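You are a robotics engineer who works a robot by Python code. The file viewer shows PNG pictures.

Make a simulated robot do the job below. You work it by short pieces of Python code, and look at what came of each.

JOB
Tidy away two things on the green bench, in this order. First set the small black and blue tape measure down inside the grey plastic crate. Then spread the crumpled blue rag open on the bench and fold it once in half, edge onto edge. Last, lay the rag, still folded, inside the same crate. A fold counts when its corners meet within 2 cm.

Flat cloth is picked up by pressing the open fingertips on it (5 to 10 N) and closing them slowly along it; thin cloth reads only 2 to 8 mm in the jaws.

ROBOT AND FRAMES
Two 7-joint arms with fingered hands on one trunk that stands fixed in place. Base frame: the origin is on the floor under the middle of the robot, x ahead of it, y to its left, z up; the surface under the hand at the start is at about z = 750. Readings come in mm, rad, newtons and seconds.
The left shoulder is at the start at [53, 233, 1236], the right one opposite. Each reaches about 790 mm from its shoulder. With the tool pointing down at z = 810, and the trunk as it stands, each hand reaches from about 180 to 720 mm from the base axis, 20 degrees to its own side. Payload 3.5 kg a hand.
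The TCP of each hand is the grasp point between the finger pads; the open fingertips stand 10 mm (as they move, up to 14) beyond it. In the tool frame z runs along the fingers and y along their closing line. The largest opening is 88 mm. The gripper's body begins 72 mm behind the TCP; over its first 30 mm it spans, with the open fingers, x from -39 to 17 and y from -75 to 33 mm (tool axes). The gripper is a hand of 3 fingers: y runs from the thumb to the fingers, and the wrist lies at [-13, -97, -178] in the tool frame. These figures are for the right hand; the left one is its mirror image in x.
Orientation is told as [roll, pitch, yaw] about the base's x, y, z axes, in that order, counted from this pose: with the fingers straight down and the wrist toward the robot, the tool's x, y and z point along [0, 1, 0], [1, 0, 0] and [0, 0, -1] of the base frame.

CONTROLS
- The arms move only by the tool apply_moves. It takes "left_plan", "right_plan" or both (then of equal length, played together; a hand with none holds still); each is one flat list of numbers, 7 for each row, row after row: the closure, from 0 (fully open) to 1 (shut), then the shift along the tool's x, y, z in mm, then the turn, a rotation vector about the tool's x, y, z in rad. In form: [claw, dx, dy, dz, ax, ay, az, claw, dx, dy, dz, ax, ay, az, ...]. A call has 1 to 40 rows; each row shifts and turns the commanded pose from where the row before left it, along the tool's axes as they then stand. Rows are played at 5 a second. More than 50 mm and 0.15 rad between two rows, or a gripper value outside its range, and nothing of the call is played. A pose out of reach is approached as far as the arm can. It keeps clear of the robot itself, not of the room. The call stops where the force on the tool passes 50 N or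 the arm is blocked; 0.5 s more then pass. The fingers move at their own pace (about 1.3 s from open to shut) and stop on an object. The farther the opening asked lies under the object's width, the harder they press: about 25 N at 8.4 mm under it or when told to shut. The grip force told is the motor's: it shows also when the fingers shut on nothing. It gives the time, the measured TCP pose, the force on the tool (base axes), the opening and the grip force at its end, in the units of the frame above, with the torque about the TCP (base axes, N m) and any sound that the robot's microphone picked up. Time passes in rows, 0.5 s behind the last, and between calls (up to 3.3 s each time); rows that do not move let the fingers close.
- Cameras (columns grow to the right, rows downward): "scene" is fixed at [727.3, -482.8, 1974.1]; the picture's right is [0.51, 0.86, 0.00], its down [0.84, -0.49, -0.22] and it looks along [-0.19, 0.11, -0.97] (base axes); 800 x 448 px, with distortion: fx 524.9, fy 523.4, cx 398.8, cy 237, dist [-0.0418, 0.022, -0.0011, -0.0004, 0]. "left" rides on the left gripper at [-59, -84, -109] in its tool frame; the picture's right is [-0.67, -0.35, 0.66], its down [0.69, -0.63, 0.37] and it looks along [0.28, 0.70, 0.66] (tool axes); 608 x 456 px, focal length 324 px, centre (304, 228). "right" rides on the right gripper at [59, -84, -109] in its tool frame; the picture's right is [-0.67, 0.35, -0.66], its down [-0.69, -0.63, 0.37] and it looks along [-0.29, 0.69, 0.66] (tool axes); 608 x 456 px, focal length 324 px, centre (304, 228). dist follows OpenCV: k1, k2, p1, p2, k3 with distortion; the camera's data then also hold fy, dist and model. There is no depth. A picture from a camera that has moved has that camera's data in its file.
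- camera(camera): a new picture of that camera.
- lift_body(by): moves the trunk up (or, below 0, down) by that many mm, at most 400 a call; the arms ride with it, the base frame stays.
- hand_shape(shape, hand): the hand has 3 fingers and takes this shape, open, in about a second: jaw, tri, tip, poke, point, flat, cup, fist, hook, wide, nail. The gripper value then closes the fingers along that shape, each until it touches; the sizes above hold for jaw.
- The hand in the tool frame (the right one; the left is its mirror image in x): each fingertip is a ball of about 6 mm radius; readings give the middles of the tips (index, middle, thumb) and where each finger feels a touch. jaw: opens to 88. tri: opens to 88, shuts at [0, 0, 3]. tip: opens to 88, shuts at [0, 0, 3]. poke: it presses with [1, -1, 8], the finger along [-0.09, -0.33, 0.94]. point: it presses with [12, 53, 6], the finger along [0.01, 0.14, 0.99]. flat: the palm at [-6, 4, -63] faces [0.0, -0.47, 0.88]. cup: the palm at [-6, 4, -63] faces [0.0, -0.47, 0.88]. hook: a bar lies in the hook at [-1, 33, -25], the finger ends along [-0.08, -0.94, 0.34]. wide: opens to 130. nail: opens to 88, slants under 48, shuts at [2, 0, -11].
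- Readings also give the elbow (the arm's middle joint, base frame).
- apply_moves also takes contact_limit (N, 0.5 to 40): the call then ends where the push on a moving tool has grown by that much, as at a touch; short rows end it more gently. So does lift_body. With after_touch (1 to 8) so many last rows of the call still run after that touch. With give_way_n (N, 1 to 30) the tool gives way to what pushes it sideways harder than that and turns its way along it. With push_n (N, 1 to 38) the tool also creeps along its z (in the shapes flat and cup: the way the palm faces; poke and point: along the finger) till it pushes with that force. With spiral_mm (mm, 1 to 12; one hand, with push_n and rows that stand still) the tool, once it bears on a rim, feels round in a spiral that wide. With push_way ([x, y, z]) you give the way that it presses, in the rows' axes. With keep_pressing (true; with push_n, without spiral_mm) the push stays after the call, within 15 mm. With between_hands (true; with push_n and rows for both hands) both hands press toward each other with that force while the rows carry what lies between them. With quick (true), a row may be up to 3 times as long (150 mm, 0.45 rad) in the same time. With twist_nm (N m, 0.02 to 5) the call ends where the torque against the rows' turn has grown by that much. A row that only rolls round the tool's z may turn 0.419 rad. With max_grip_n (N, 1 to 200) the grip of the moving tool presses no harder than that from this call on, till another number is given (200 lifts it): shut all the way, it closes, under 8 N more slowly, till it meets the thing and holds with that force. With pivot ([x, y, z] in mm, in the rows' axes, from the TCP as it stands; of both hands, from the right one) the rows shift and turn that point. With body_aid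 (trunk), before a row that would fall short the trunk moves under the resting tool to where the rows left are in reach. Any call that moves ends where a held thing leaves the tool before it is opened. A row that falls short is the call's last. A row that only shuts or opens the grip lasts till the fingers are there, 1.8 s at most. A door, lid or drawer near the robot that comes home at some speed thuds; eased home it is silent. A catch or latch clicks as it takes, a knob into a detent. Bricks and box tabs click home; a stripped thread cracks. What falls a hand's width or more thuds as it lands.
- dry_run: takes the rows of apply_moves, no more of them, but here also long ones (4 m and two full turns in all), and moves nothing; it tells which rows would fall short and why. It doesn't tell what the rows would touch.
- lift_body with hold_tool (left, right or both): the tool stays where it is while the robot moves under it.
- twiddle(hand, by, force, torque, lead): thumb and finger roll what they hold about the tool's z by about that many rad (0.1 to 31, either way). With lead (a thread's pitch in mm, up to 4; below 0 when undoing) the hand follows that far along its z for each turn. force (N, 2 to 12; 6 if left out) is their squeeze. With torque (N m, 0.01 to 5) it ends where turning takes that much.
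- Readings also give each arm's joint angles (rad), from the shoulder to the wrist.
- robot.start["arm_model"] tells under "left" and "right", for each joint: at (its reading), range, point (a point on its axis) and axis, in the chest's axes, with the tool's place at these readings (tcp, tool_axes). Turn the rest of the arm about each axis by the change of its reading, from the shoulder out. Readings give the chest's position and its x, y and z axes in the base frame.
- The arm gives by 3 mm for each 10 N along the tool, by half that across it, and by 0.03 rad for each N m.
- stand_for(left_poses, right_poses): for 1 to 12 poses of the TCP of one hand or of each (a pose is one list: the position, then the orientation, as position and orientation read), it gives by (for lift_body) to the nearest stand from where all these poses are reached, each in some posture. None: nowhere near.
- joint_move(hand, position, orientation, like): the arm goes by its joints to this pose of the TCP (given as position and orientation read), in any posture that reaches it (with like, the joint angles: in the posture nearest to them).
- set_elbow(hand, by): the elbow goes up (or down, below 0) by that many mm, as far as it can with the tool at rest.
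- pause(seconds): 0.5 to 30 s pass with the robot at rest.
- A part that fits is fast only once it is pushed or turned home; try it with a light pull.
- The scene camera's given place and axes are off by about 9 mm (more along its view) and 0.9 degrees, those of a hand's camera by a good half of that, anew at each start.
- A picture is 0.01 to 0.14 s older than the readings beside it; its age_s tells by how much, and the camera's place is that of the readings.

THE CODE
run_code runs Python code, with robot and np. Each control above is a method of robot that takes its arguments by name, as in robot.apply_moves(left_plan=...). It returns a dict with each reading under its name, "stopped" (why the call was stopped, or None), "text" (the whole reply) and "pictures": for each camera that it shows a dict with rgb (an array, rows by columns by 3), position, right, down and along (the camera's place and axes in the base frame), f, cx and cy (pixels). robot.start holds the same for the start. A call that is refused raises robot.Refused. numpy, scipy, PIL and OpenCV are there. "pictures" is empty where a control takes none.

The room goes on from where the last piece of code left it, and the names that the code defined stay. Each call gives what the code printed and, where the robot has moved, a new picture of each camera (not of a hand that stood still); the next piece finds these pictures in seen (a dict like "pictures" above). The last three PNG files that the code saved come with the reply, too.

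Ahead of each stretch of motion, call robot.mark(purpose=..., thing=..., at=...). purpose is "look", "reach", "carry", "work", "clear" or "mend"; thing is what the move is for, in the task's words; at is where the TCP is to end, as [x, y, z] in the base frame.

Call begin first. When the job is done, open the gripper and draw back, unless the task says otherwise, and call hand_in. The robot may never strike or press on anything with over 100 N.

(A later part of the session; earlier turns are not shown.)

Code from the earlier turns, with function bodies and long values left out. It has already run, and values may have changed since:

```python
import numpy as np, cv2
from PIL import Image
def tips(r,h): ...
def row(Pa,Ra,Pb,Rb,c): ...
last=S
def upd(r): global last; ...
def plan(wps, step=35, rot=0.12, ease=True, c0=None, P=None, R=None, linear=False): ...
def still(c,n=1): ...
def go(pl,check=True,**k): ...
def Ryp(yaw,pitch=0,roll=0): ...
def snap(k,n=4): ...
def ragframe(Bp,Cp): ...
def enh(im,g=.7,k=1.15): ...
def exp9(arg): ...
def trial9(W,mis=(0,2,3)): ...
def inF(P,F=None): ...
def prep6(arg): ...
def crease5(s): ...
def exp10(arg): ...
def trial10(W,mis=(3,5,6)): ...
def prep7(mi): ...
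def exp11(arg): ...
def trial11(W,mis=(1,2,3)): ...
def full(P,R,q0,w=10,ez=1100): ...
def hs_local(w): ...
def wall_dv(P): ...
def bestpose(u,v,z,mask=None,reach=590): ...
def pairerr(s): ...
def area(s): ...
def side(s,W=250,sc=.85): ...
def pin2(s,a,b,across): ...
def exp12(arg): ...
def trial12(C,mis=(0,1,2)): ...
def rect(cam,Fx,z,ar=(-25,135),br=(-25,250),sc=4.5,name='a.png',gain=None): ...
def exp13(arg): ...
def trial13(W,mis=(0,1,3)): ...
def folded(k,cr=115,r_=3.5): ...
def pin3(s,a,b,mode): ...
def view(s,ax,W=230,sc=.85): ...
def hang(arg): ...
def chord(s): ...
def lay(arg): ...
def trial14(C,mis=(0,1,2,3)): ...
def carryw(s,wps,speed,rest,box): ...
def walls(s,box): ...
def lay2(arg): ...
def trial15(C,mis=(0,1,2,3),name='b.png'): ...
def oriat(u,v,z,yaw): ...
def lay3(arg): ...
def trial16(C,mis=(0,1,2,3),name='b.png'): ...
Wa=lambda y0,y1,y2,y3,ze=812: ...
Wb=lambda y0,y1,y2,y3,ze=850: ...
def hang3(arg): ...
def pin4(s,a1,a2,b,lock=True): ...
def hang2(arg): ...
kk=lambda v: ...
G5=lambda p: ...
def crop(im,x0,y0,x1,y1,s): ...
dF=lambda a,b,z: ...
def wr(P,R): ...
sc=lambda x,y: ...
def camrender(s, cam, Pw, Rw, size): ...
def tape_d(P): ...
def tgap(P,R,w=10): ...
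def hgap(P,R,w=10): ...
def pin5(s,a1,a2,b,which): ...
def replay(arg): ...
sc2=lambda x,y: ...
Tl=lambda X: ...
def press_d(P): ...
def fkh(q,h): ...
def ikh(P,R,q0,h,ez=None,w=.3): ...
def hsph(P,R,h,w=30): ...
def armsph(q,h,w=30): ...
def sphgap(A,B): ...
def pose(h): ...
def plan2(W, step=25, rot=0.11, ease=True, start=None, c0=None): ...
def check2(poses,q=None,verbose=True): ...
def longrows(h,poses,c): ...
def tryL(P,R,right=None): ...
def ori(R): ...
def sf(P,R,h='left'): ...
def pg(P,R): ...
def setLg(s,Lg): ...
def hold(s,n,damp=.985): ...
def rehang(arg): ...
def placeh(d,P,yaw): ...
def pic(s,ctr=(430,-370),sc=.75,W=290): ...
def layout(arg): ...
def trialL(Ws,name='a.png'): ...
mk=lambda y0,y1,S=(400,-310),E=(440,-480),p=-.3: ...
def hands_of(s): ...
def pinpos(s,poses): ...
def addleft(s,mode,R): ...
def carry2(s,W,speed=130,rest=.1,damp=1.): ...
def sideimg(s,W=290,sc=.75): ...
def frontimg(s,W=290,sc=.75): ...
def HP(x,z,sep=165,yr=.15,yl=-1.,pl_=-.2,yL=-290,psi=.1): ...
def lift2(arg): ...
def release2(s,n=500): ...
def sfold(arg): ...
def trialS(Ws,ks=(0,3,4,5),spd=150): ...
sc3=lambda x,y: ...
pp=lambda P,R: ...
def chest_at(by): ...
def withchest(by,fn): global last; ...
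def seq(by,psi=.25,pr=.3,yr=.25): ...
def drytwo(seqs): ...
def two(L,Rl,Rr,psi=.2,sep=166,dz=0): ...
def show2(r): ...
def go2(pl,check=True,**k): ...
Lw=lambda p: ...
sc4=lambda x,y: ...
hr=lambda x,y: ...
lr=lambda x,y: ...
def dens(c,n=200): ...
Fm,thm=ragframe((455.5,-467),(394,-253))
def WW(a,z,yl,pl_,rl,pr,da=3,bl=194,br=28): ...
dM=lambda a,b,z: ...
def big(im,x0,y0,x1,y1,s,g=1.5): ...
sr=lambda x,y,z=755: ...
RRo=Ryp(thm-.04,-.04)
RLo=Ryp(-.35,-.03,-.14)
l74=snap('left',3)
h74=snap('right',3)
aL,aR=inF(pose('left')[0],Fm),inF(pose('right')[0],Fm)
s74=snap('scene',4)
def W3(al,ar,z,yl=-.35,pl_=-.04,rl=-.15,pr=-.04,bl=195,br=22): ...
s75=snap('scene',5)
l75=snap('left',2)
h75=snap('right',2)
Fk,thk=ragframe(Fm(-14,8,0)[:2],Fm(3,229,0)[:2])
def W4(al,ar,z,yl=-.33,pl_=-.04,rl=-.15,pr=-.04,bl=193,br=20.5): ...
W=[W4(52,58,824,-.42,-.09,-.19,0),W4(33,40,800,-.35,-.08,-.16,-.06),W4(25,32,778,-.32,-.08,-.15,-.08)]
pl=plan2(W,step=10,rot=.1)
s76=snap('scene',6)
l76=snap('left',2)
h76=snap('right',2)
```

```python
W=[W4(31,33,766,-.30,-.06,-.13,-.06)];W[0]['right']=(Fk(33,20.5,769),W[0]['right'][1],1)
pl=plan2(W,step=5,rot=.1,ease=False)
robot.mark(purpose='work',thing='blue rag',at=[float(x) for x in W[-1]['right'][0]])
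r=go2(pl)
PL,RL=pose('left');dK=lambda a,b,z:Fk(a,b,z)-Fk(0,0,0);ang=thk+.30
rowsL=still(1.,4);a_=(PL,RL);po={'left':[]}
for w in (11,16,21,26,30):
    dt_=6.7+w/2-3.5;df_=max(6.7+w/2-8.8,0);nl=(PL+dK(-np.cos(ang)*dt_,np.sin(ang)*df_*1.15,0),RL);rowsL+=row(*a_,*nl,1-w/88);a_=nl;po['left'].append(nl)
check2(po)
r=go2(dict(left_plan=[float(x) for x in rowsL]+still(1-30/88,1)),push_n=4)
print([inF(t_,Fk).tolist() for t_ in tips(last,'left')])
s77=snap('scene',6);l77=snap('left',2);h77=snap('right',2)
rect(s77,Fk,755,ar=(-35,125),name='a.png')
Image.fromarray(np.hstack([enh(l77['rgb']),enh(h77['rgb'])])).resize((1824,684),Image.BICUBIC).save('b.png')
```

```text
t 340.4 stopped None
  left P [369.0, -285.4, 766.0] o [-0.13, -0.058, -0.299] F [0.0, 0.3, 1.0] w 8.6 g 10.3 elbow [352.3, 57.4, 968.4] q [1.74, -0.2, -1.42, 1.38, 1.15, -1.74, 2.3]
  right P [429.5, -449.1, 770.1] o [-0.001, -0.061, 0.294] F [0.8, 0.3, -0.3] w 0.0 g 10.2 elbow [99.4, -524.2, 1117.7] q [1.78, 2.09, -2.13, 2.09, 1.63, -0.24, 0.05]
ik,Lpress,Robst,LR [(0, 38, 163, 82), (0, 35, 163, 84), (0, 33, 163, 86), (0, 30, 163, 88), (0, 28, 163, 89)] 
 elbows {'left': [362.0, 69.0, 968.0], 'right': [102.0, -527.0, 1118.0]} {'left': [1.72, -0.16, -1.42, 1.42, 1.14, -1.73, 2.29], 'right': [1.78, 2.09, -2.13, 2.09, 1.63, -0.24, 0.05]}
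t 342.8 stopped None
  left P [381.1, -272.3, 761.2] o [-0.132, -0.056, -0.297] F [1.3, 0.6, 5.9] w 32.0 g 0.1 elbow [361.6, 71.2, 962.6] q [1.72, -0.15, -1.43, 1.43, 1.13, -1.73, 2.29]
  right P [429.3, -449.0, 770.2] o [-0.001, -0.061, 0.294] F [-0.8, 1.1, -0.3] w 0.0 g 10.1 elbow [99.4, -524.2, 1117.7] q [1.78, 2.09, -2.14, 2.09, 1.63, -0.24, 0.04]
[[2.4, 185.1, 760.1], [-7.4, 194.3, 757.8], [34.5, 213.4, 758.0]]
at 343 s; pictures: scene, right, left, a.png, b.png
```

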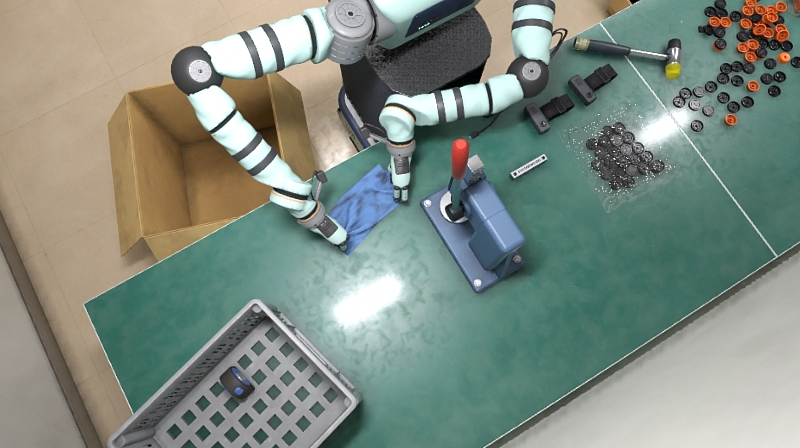

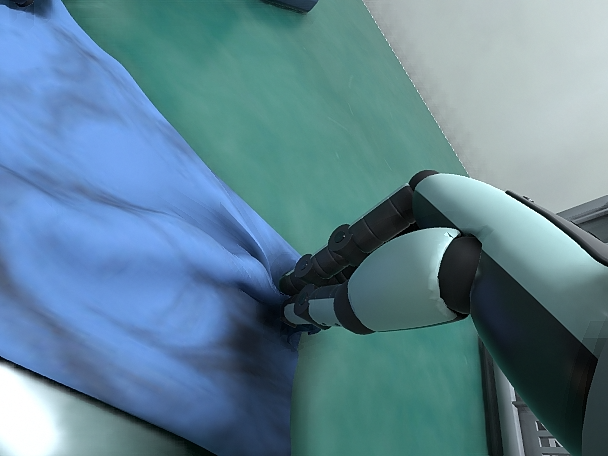

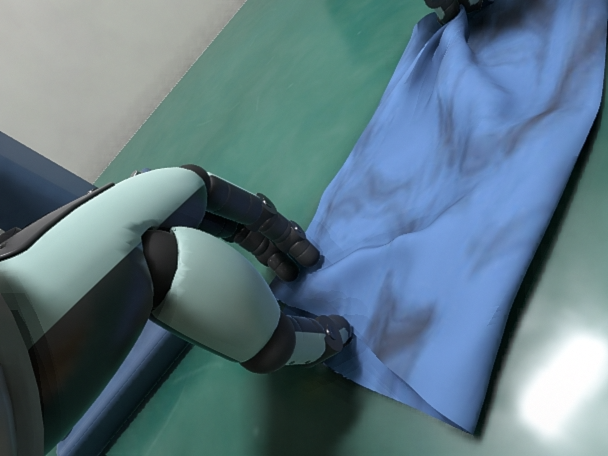

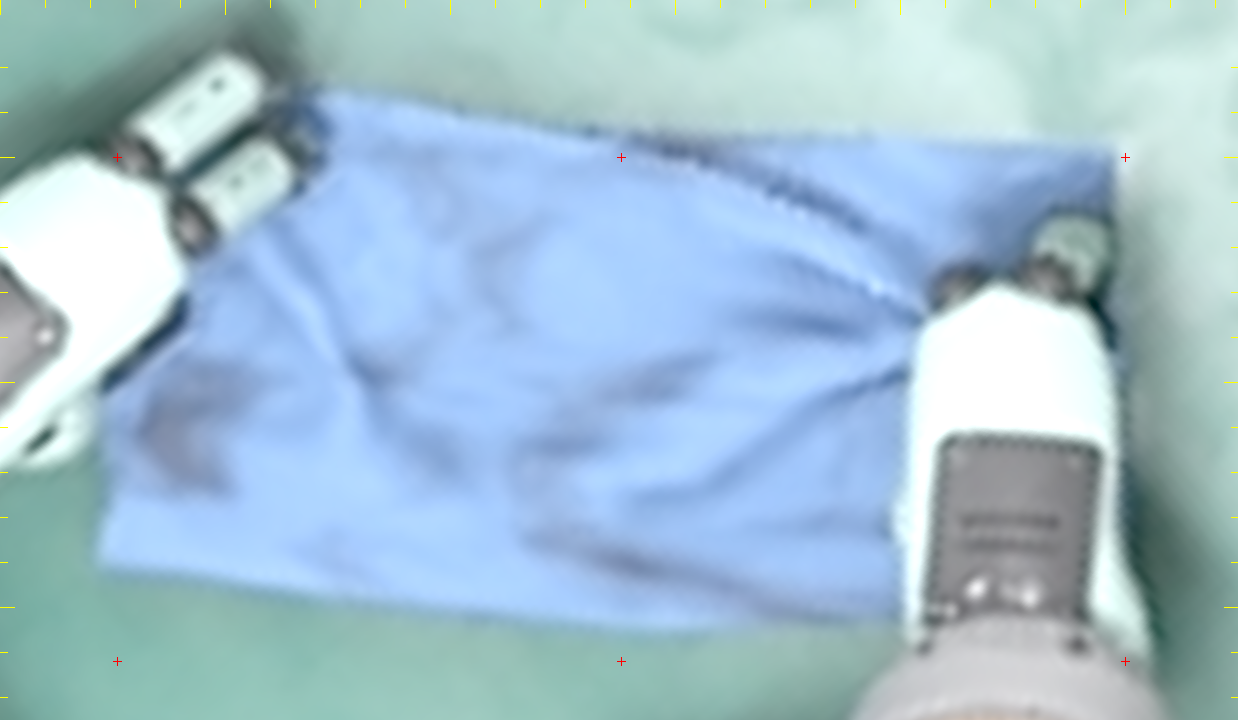

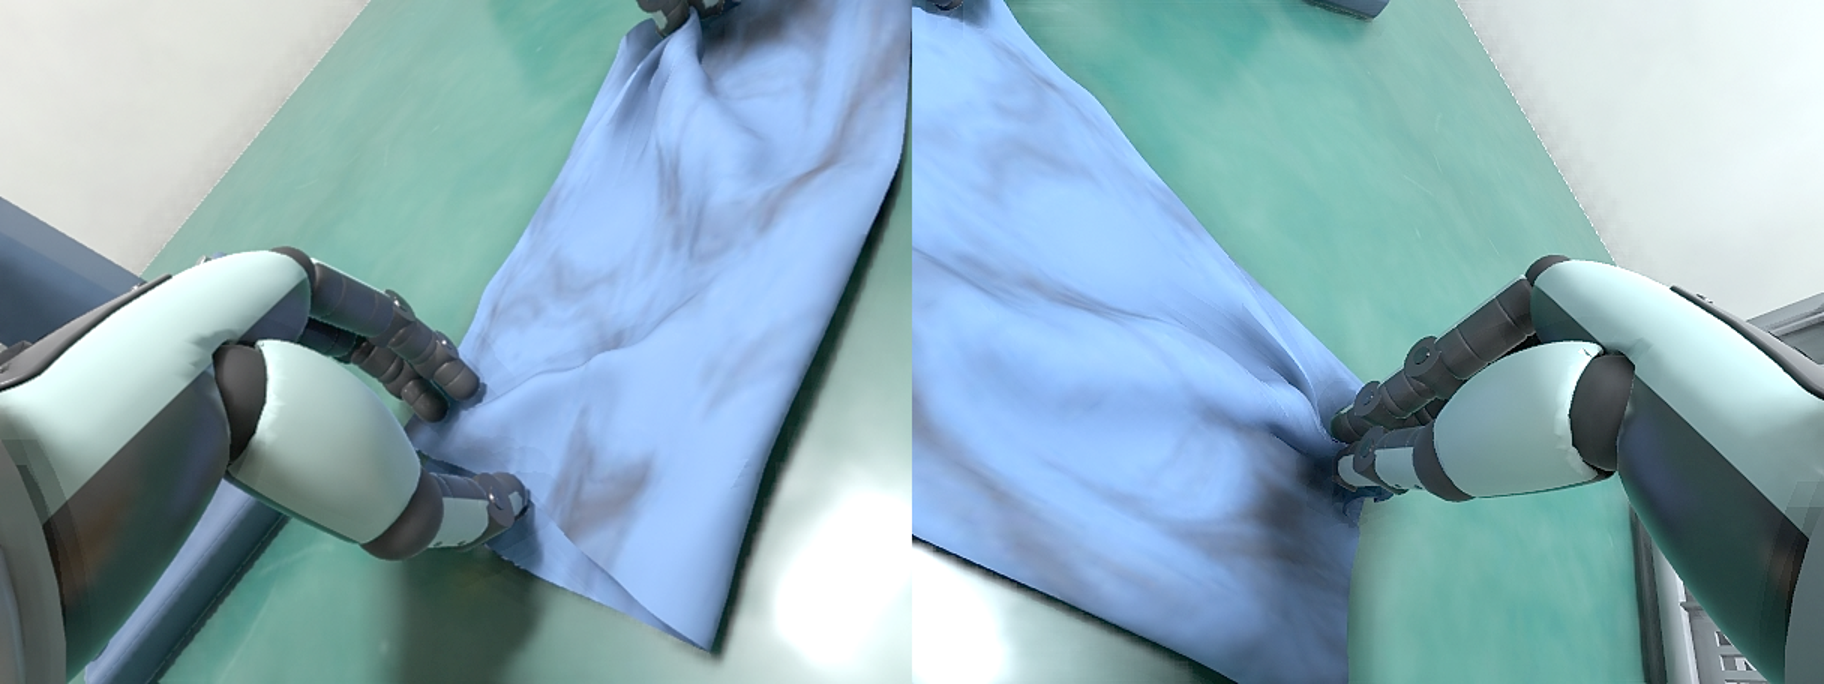

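```python
print(last['right_fingertips'],[inF(t_,Fk).tolist() for t_ in tips(last,'right')])
PR,RR=pose('right');rowsR=[];b_=(PR,RR)
for w,da,dz in ((8,-3,0),(16,-6,0),(24,-8,1),(28,-7,10),(28,-3,22)):
    nr=(PR+dK(da,0,dz),RR);rowsR+=row(*b_,*nr,1-w/130);b_=nr
robot.mark(purpose='clear',thing='blue rag',at=[float(x) for x in b_[0]])
r=go2(dict(right_plan=[float(x) for x in rowsR]))
print([inF(t_,Fk).tolist() for t_ in tips(last,'right')])
s78=snap('scene',6);l78=snap('left',2);h78=snap('right',3)
Image.fromarray(np.vstack([rect(s78,Fk,755,ar=(-35,125),name=None),rect(h78,Fk,757,ar=(-35,125),name=None)])).save('a.png')
Image.fromarray(np.hstack([big(h78['rgb'],170,230,350,410,5,1.6),big(l78['rgb'],380,0,560,180,5)])).save('b.png')
```

```text
[[7.1, -0.6, 2.9], [-10.0, 2.5, 5.0], [-1.0, -6.9, 4.0]] [[32.8, 26.2, 767.3], [30.7, 9.0, 765.4], [39.5, 18.5, 765.8]]
t 344.5 stopped None
  left P [381.4, -271.0, 760.1] o [-0.132, -0.056, -0.297] F [-0.3, 0.7, 4.2] w 24.8 g 2.3 elbow [361.0, 72.0, 966.3] q [1.72, -0.15, -1.43, 1.42, 1.13, -1.73, 2.29]
  right P [432.7, -448.2, 791.3] o [0.001, -0.061, 0.294] F [0.5, -0.2, 0.2] w 26.4 g 0.0 elbow [88.4, -525.6, 1119.3] q [1.8, 2.13, -2.07, 2.11, 1.72, -0.34, 0.02]
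[[9.0, 22.8, 789.2], [10.4, 8.7, 790.5], [49.8, 20.4, 787.8]]
at 345 s; pictures: scene, right, left, a.png, b.png
```

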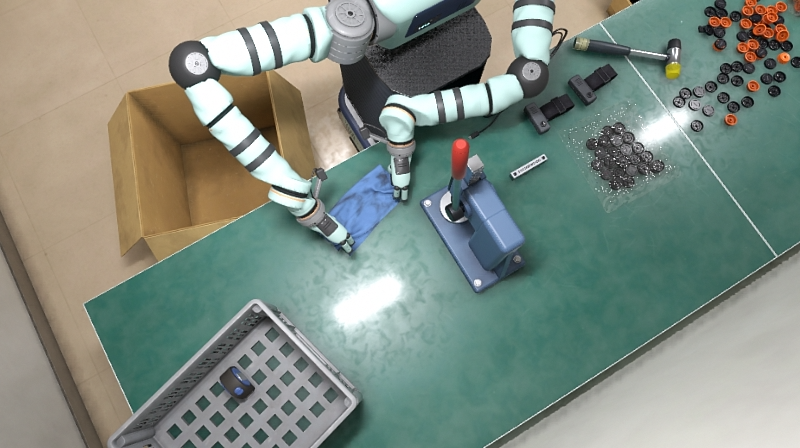

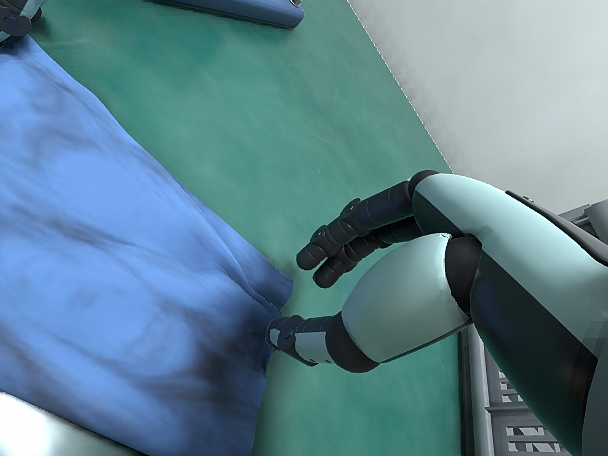

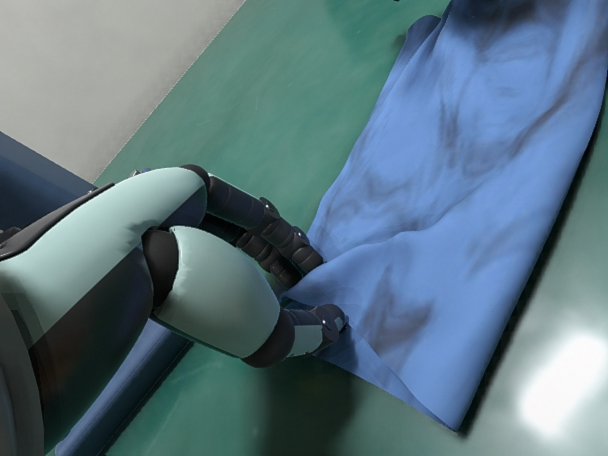

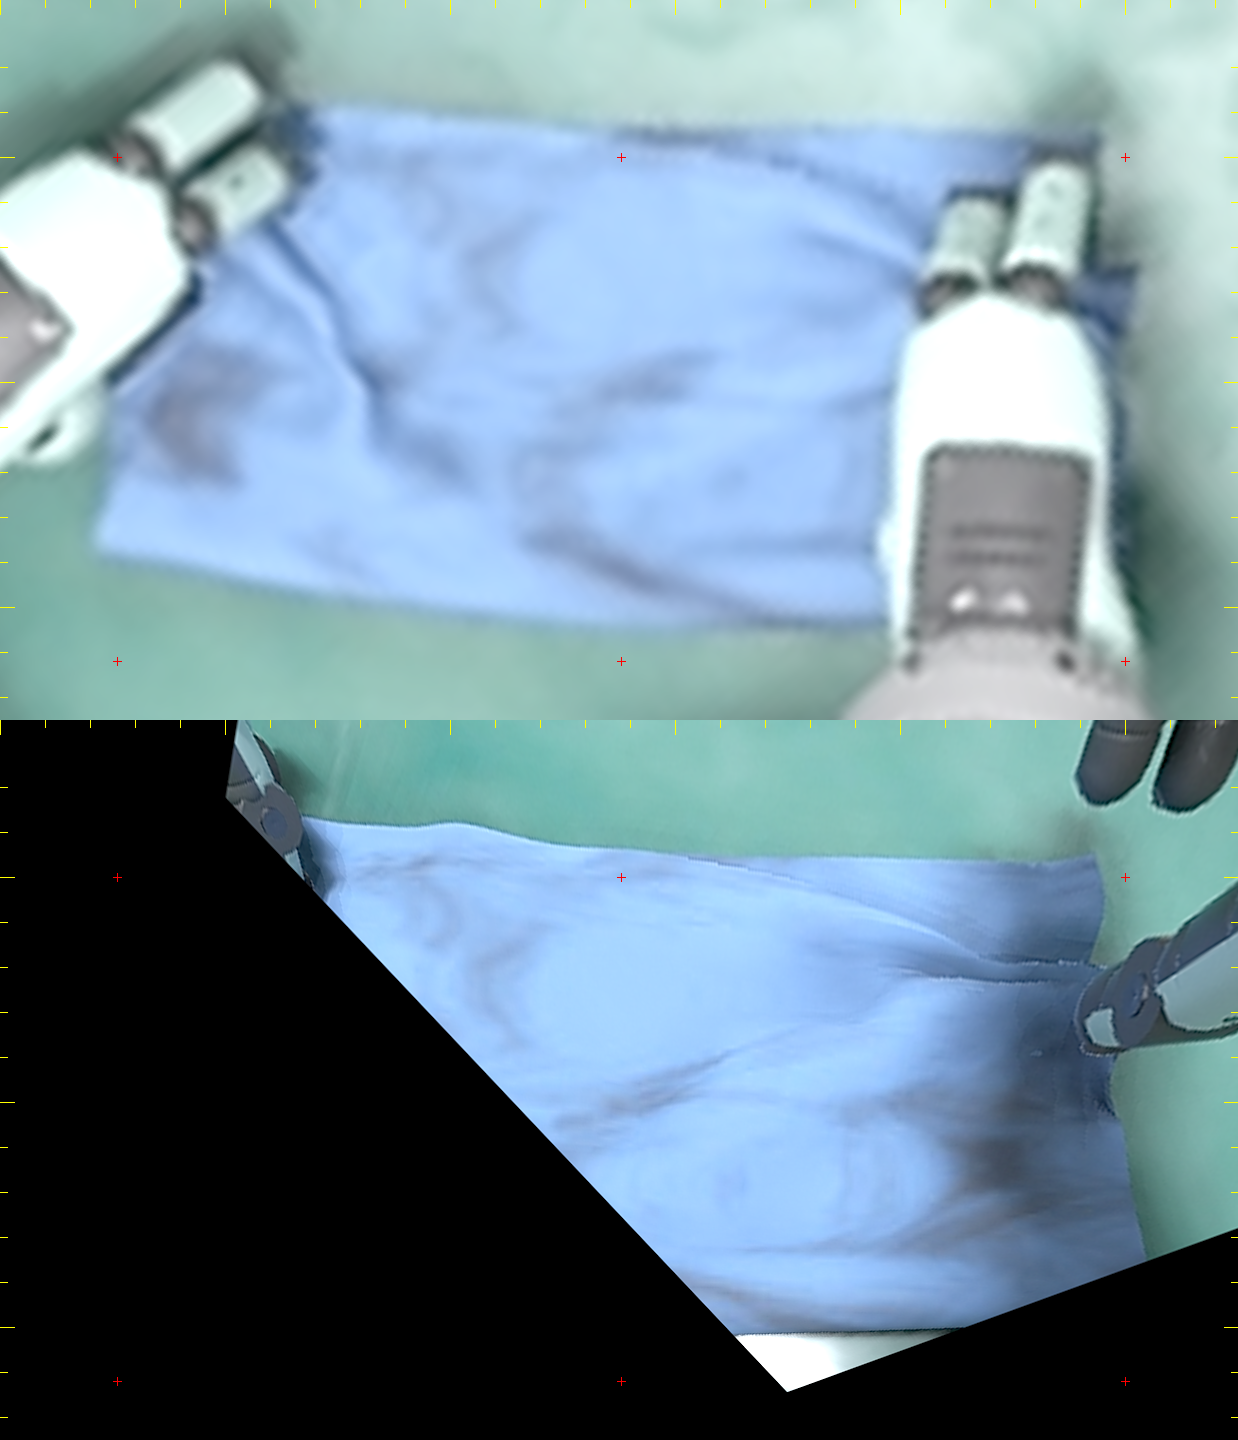

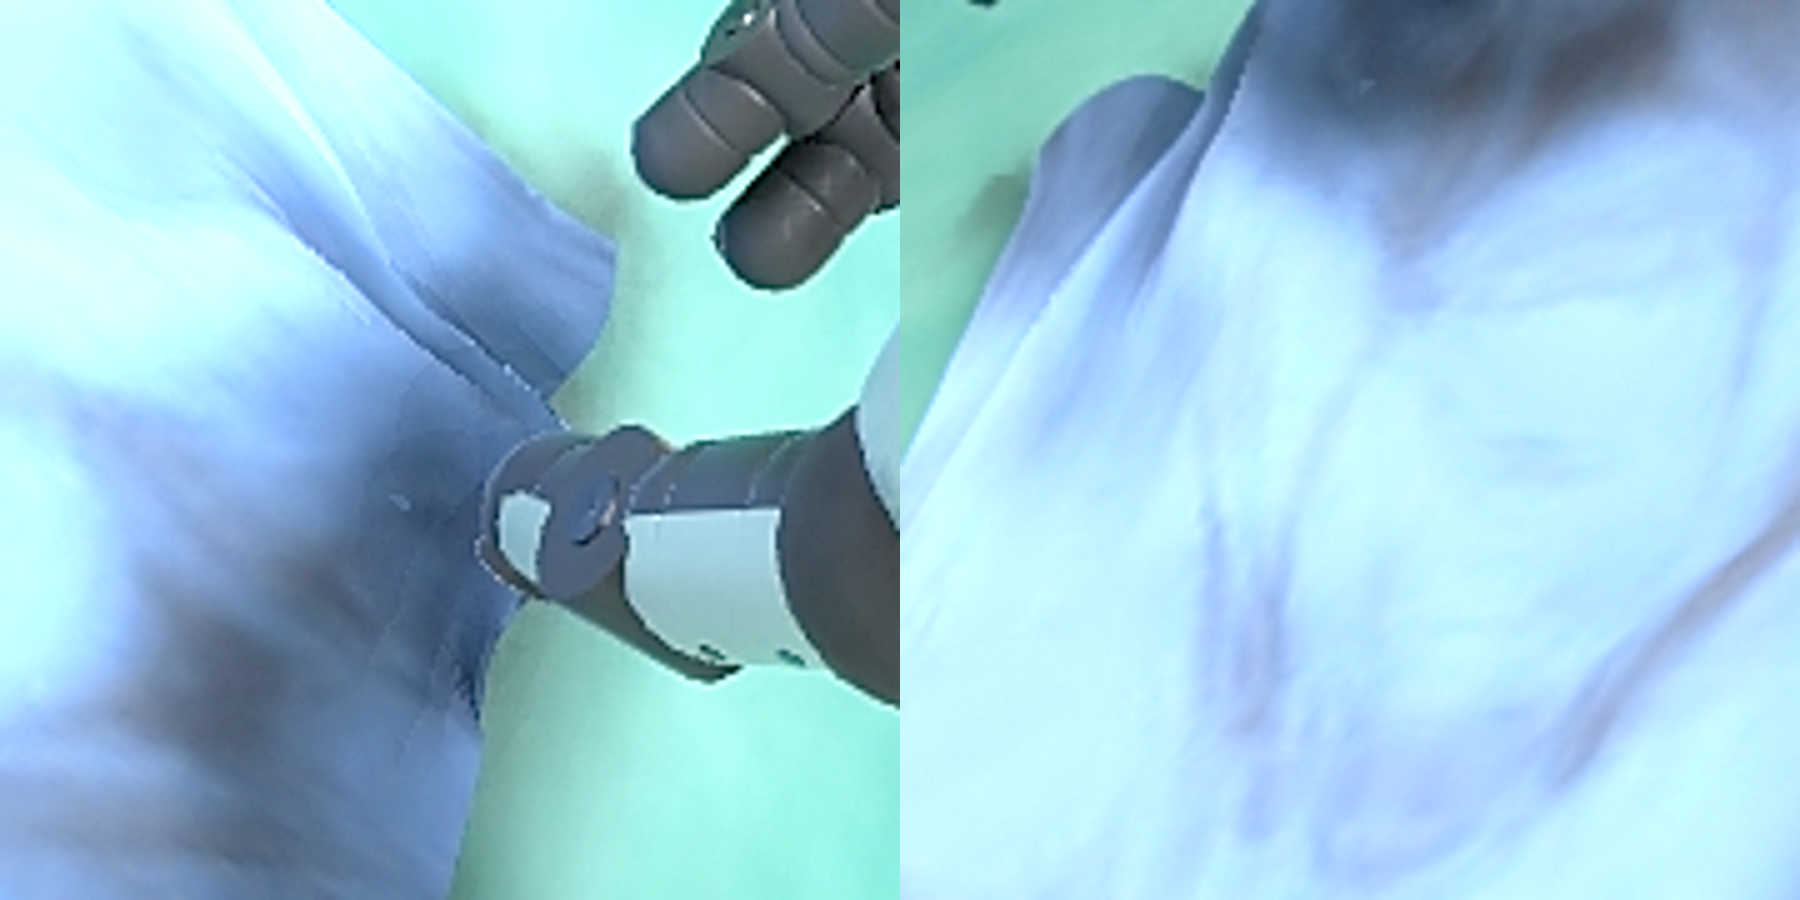

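```python
Rs1=Ryp(.38,-.09)
robot.mark(purpose='work',thing='blue rag',at=[float(x) for x in Fk(47,18,762)])
pl=plan2([dict(right=(Fk(46,18.5,783),Rs1,.875))],step=10,ease=False);r=go2(pl)
pl=plan2([dict(right=(Fk(47,18,756),Rs1,.875))],step=5,ease=False);r=go2(pl,contact_limit=3)
print([inF(t_,Fk).tolist() for t_ in tips(last,'right')],last['right_fingertips'])
h79=snap('right',3);s79=snap('scene',4)
Image.fromarray(np.hstack([big(h79['rgb'],200,210,380,390,5,1.6),rect(s79,Fk,755,ar=(-25,75),br=(-25,75),sc=9,name=None)])).save('b.png')
```

```text
t 345.5 stopped None
  left P [381.3, -271.1, 760.2] o [-0.13, -0.059, -0.296] F [0.2, -0.4, 3.2] w 22.6 g 1.0 elbow [360.1, 70.1, 966.4] q [1.72, -0.15, -1.43, 1.43, 1.13, -1.73, 2.29]
  right P [417.8, -452.4, 783.1] o [-0.001, -0.092, 0.376] F [-0.5, -0.9, -0.9] w 15.5 g 0.2 elbow [72.5, -525.0, 1107.1] q [1.94, 2.19, -2.24, 2.08, 2.04, -0.34, -0.42]
t 347.3 stopped stopped in row 6 (right hand): the force on the tool changed by as much as was asked; the commanded pose now lies on the row's line, as far along as the tool got
  left P [381.9, -272.2, 761.4] o [-0.13, -0.057, -0.298] F [0.1, -0.1, 0.8] w 22.6 g 0.0 elbow [359.6, 71.7, 964.9] q [1.71, -0.15, -1.43, 1.42, 1.13, -1.73, 2.29]
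  right P [416.6, -456.4, 762.5] o [0.002, -0.089, 0.387] F [0.3, 0.3, 0.0] w 15.9 g 0.0 elbow [87.6, -525.8, 1110.5] q [1.95, 2.14, -2.34, 2.04, 2.16, -0.26, -0.61]
[[32.8, 22.1, 759.0], [33.0, 8.3, 760.8], [61.9, 17.1, 759.4]] [[5.0, 14.3, 4.8], [-8.7, 13.9, 2.9], [0.9, -14.8, 1.8]]
at 347 s; pictures: scene, right, b.png
```

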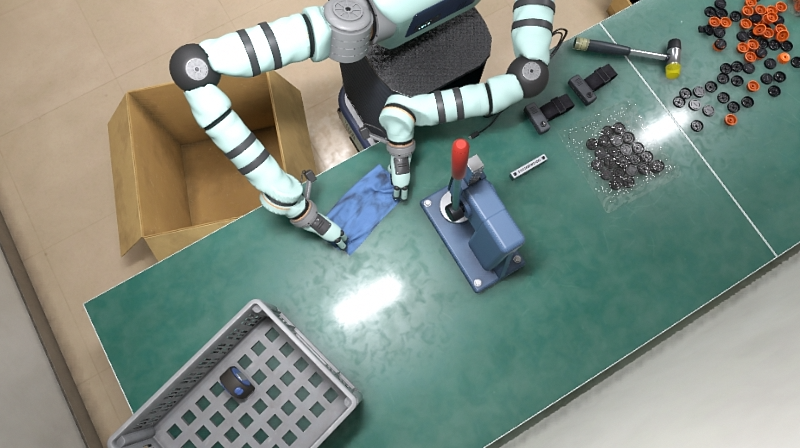

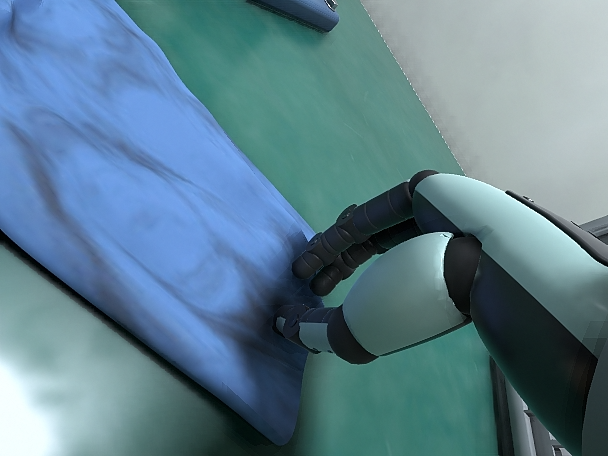

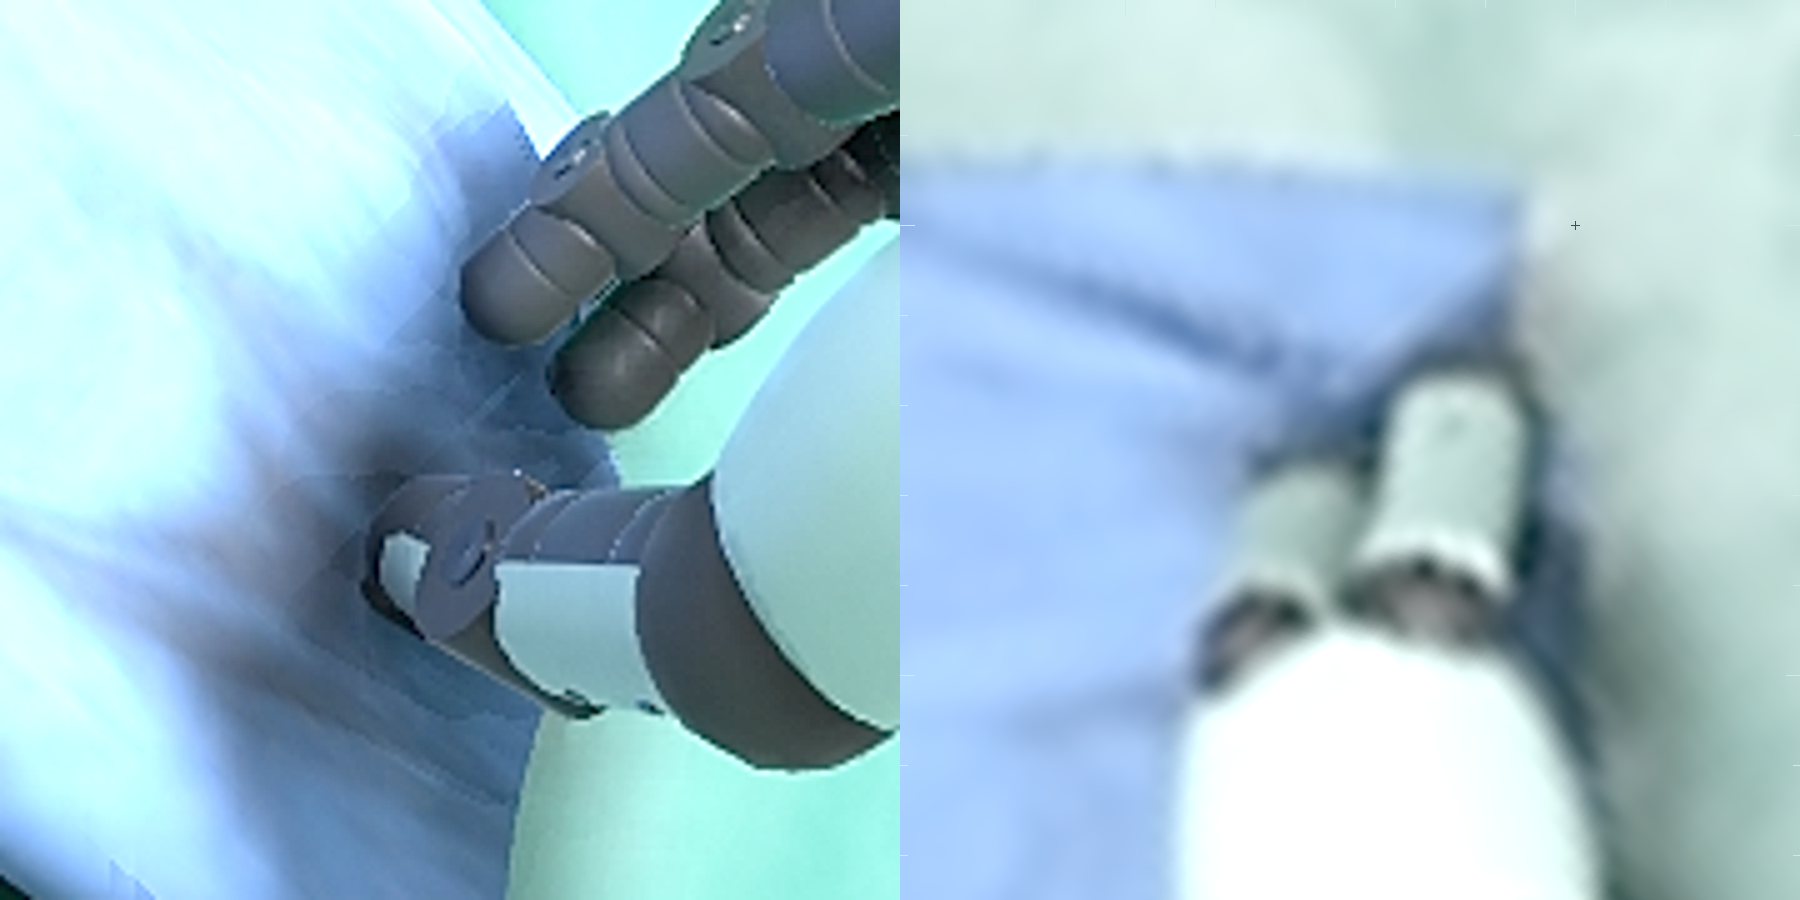

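```python
import inspect, linecache
def src(f):
    try:
        c=f.__code__
        L=linecache.getlines(c.co_filename)
        i=c.co_firstlineno-1
        out=[L[i]]
        for l in L[i+1:]:
            if l.strip()=='' or l[0] in ' \t': out.append(l)
            else: break
        print(''.join(out))
    except Exception as e: print('ERR',f,e)
for f in [pose,Ryp,plan,go,plan2,check2,go2,row,still,tips,snap,rect,Fk,dK,inF,big,upd,show2]:
    src(f)
```

```text
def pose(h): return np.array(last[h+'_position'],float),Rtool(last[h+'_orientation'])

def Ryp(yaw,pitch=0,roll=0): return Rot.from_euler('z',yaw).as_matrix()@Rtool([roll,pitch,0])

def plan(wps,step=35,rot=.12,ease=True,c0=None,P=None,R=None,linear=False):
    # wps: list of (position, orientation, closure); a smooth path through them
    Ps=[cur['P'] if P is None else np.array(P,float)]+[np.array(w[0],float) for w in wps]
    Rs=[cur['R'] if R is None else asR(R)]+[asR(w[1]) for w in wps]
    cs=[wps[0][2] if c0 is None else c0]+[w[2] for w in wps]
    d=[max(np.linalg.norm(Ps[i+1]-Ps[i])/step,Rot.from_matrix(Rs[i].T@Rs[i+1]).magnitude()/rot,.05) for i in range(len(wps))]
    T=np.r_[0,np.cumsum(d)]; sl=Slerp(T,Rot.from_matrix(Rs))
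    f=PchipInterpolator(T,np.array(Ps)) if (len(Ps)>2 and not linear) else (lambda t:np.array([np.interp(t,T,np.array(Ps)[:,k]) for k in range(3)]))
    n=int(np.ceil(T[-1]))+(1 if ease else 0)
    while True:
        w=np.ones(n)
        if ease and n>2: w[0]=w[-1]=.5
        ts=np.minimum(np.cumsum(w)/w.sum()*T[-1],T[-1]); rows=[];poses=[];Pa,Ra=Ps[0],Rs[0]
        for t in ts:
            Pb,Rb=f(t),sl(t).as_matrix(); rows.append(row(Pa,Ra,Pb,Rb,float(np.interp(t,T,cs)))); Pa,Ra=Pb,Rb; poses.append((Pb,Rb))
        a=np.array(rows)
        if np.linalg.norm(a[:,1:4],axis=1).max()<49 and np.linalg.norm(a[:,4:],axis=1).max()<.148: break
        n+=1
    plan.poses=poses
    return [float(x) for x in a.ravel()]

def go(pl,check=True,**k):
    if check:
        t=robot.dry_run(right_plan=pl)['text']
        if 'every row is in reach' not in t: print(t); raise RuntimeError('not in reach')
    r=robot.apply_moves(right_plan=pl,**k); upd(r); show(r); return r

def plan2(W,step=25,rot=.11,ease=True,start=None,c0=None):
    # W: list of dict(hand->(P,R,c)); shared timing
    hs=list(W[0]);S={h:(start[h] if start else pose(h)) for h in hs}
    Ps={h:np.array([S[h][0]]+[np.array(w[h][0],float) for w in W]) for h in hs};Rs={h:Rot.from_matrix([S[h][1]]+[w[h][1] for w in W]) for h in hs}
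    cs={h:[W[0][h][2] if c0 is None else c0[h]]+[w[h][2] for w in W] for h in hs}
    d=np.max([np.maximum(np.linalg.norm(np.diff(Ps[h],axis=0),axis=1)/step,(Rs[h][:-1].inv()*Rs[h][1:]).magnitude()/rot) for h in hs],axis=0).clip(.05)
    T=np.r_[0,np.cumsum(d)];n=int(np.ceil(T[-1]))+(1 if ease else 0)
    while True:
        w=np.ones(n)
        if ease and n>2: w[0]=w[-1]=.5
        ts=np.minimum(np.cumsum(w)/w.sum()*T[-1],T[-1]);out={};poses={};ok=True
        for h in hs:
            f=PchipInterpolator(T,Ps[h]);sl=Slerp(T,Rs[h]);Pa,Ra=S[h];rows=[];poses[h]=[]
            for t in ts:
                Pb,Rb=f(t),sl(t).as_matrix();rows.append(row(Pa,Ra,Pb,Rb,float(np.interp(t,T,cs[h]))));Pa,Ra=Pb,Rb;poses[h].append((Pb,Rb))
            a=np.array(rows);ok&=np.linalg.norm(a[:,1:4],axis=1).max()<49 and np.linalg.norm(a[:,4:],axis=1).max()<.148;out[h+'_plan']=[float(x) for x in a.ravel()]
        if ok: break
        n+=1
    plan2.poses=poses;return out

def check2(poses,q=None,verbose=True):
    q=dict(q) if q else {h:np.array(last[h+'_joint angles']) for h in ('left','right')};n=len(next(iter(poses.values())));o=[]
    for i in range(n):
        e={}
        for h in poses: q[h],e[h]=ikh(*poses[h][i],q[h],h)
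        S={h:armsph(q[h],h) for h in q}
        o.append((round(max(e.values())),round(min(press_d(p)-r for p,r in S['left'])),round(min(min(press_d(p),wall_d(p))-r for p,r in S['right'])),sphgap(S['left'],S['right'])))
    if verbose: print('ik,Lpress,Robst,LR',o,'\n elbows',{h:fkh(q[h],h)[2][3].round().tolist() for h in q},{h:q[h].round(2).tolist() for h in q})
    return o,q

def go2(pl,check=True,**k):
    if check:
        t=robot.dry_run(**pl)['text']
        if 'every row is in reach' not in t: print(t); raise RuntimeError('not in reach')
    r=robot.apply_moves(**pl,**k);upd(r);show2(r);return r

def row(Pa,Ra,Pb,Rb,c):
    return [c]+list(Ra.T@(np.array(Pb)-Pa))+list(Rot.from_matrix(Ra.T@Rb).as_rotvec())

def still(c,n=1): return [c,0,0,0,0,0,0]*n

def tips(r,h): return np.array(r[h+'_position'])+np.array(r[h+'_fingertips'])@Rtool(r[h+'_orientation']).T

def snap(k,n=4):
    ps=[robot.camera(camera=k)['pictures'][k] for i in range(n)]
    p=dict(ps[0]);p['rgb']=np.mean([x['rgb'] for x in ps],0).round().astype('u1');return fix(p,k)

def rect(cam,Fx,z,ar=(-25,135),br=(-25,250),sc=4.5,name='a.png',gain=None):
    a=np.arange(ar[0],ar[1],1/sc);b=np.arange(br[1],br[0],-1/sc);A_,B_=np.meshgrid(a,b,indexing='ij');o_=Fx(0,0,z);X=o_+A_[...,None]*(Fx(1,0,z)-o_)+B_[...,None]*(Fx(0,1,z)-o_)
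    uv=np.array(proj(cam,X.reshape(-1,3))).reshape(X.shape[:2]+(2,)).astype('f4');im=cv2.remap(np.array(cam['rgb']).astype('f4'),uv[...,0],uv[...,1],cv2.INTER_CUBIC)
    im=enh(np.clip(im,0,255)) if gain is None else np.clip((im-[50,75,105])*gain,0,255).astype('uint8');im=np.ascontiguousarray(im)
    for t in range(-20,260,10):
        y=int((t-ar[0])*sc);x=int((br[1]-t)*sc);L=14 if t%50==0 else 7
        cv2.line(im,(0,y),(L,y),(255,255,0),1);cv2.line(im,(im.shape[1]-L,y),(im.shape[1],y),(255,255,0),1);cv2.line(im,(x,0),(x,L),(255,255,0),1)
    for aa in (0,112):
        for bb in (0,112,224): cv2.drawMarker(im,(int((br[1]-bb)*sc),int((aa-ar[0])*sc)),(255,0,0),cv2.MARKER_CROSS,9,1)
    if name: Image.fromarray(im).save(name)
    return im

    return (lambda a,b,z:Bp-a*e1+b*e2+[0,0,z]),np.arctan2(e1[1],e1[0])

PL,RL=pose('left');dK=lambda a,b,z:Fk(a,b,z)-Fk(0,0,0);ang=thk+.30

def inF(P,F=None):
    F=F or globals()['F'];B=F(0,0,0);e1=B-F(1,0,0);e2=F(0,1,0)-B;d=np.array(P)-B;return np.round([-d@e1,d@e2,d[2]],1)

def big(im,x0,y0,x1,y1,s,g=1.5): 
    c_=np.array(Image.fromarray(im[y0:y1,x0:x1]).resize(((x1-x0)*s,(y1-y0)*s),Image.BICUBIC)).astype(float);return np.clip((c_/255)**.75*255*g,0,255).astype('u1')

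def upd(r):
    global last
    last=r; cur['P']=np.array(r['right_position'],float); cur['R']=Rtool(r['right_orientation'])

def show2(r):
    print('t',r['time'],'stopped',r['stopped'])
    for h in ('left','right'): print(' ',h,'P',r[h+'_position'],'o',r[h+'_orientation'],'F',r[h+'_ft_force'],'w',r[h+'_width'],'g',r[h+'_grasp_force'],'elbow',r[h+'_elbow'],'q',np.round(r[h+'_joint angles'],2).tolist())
at 347 s; pictures: none, as the robot has not moved
```

```python
sc=snap('scene');cr=snap('right');cl=snap('left')
Image.fromarray(sc['rgb']).resize((1600,896),Image.BICUBIC).save('s.png')
Image.fromarray(np.hstack([enh(cl['rgb']),enh(cr['rgb'])])).resize((1824,684),Image.BICUBIC).save('h.png')
rect(sc,Fk,756,name='r.png')
show2(last)
for h in ('left','right'): print(h,[inF(p,Fk) for p in tips(last,h)])
```

```text
t 347.3 stopped stopped in row 6 (right hand): the force on the tool changed by as much as was asked; the commanded pose now lies on the row's line, as far along as the tool got
  left P [381.9, -272.2, 761.4] o [-0.13, -0.057, -0.298] F [0.1, -0.1, 0.8] w 22.6 g 0.0 elbow [359.6, 71.7, 964.9] q [1.71, -0.15, -1.43, 1.42, 1.13, -1.73, 2.29]
  right P [416.6, -456.4, 762.5] o [0.002, -0.089, 0.387] F [0.3, 0.3, 0.0] w 15.9 g 0.0 elbow [87.6, -525.8, 1110.5] q [1.95, 2.14, -2.34, 2.04, 2.16, -0.26, -0.61]
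left [array([  6. , 186.8, 759.8]), array([ -3.4, 198. , 757.9]), array([ 28.6, 211.9, 758.7])]
right [array([ 32.8,  22.1, 759. ]), array([ 33. ,   8.3, 760.8]), array([ 61.9,  17.1, 759.4])]
at 347 s; pictures: s.png, h.png, r.png
```

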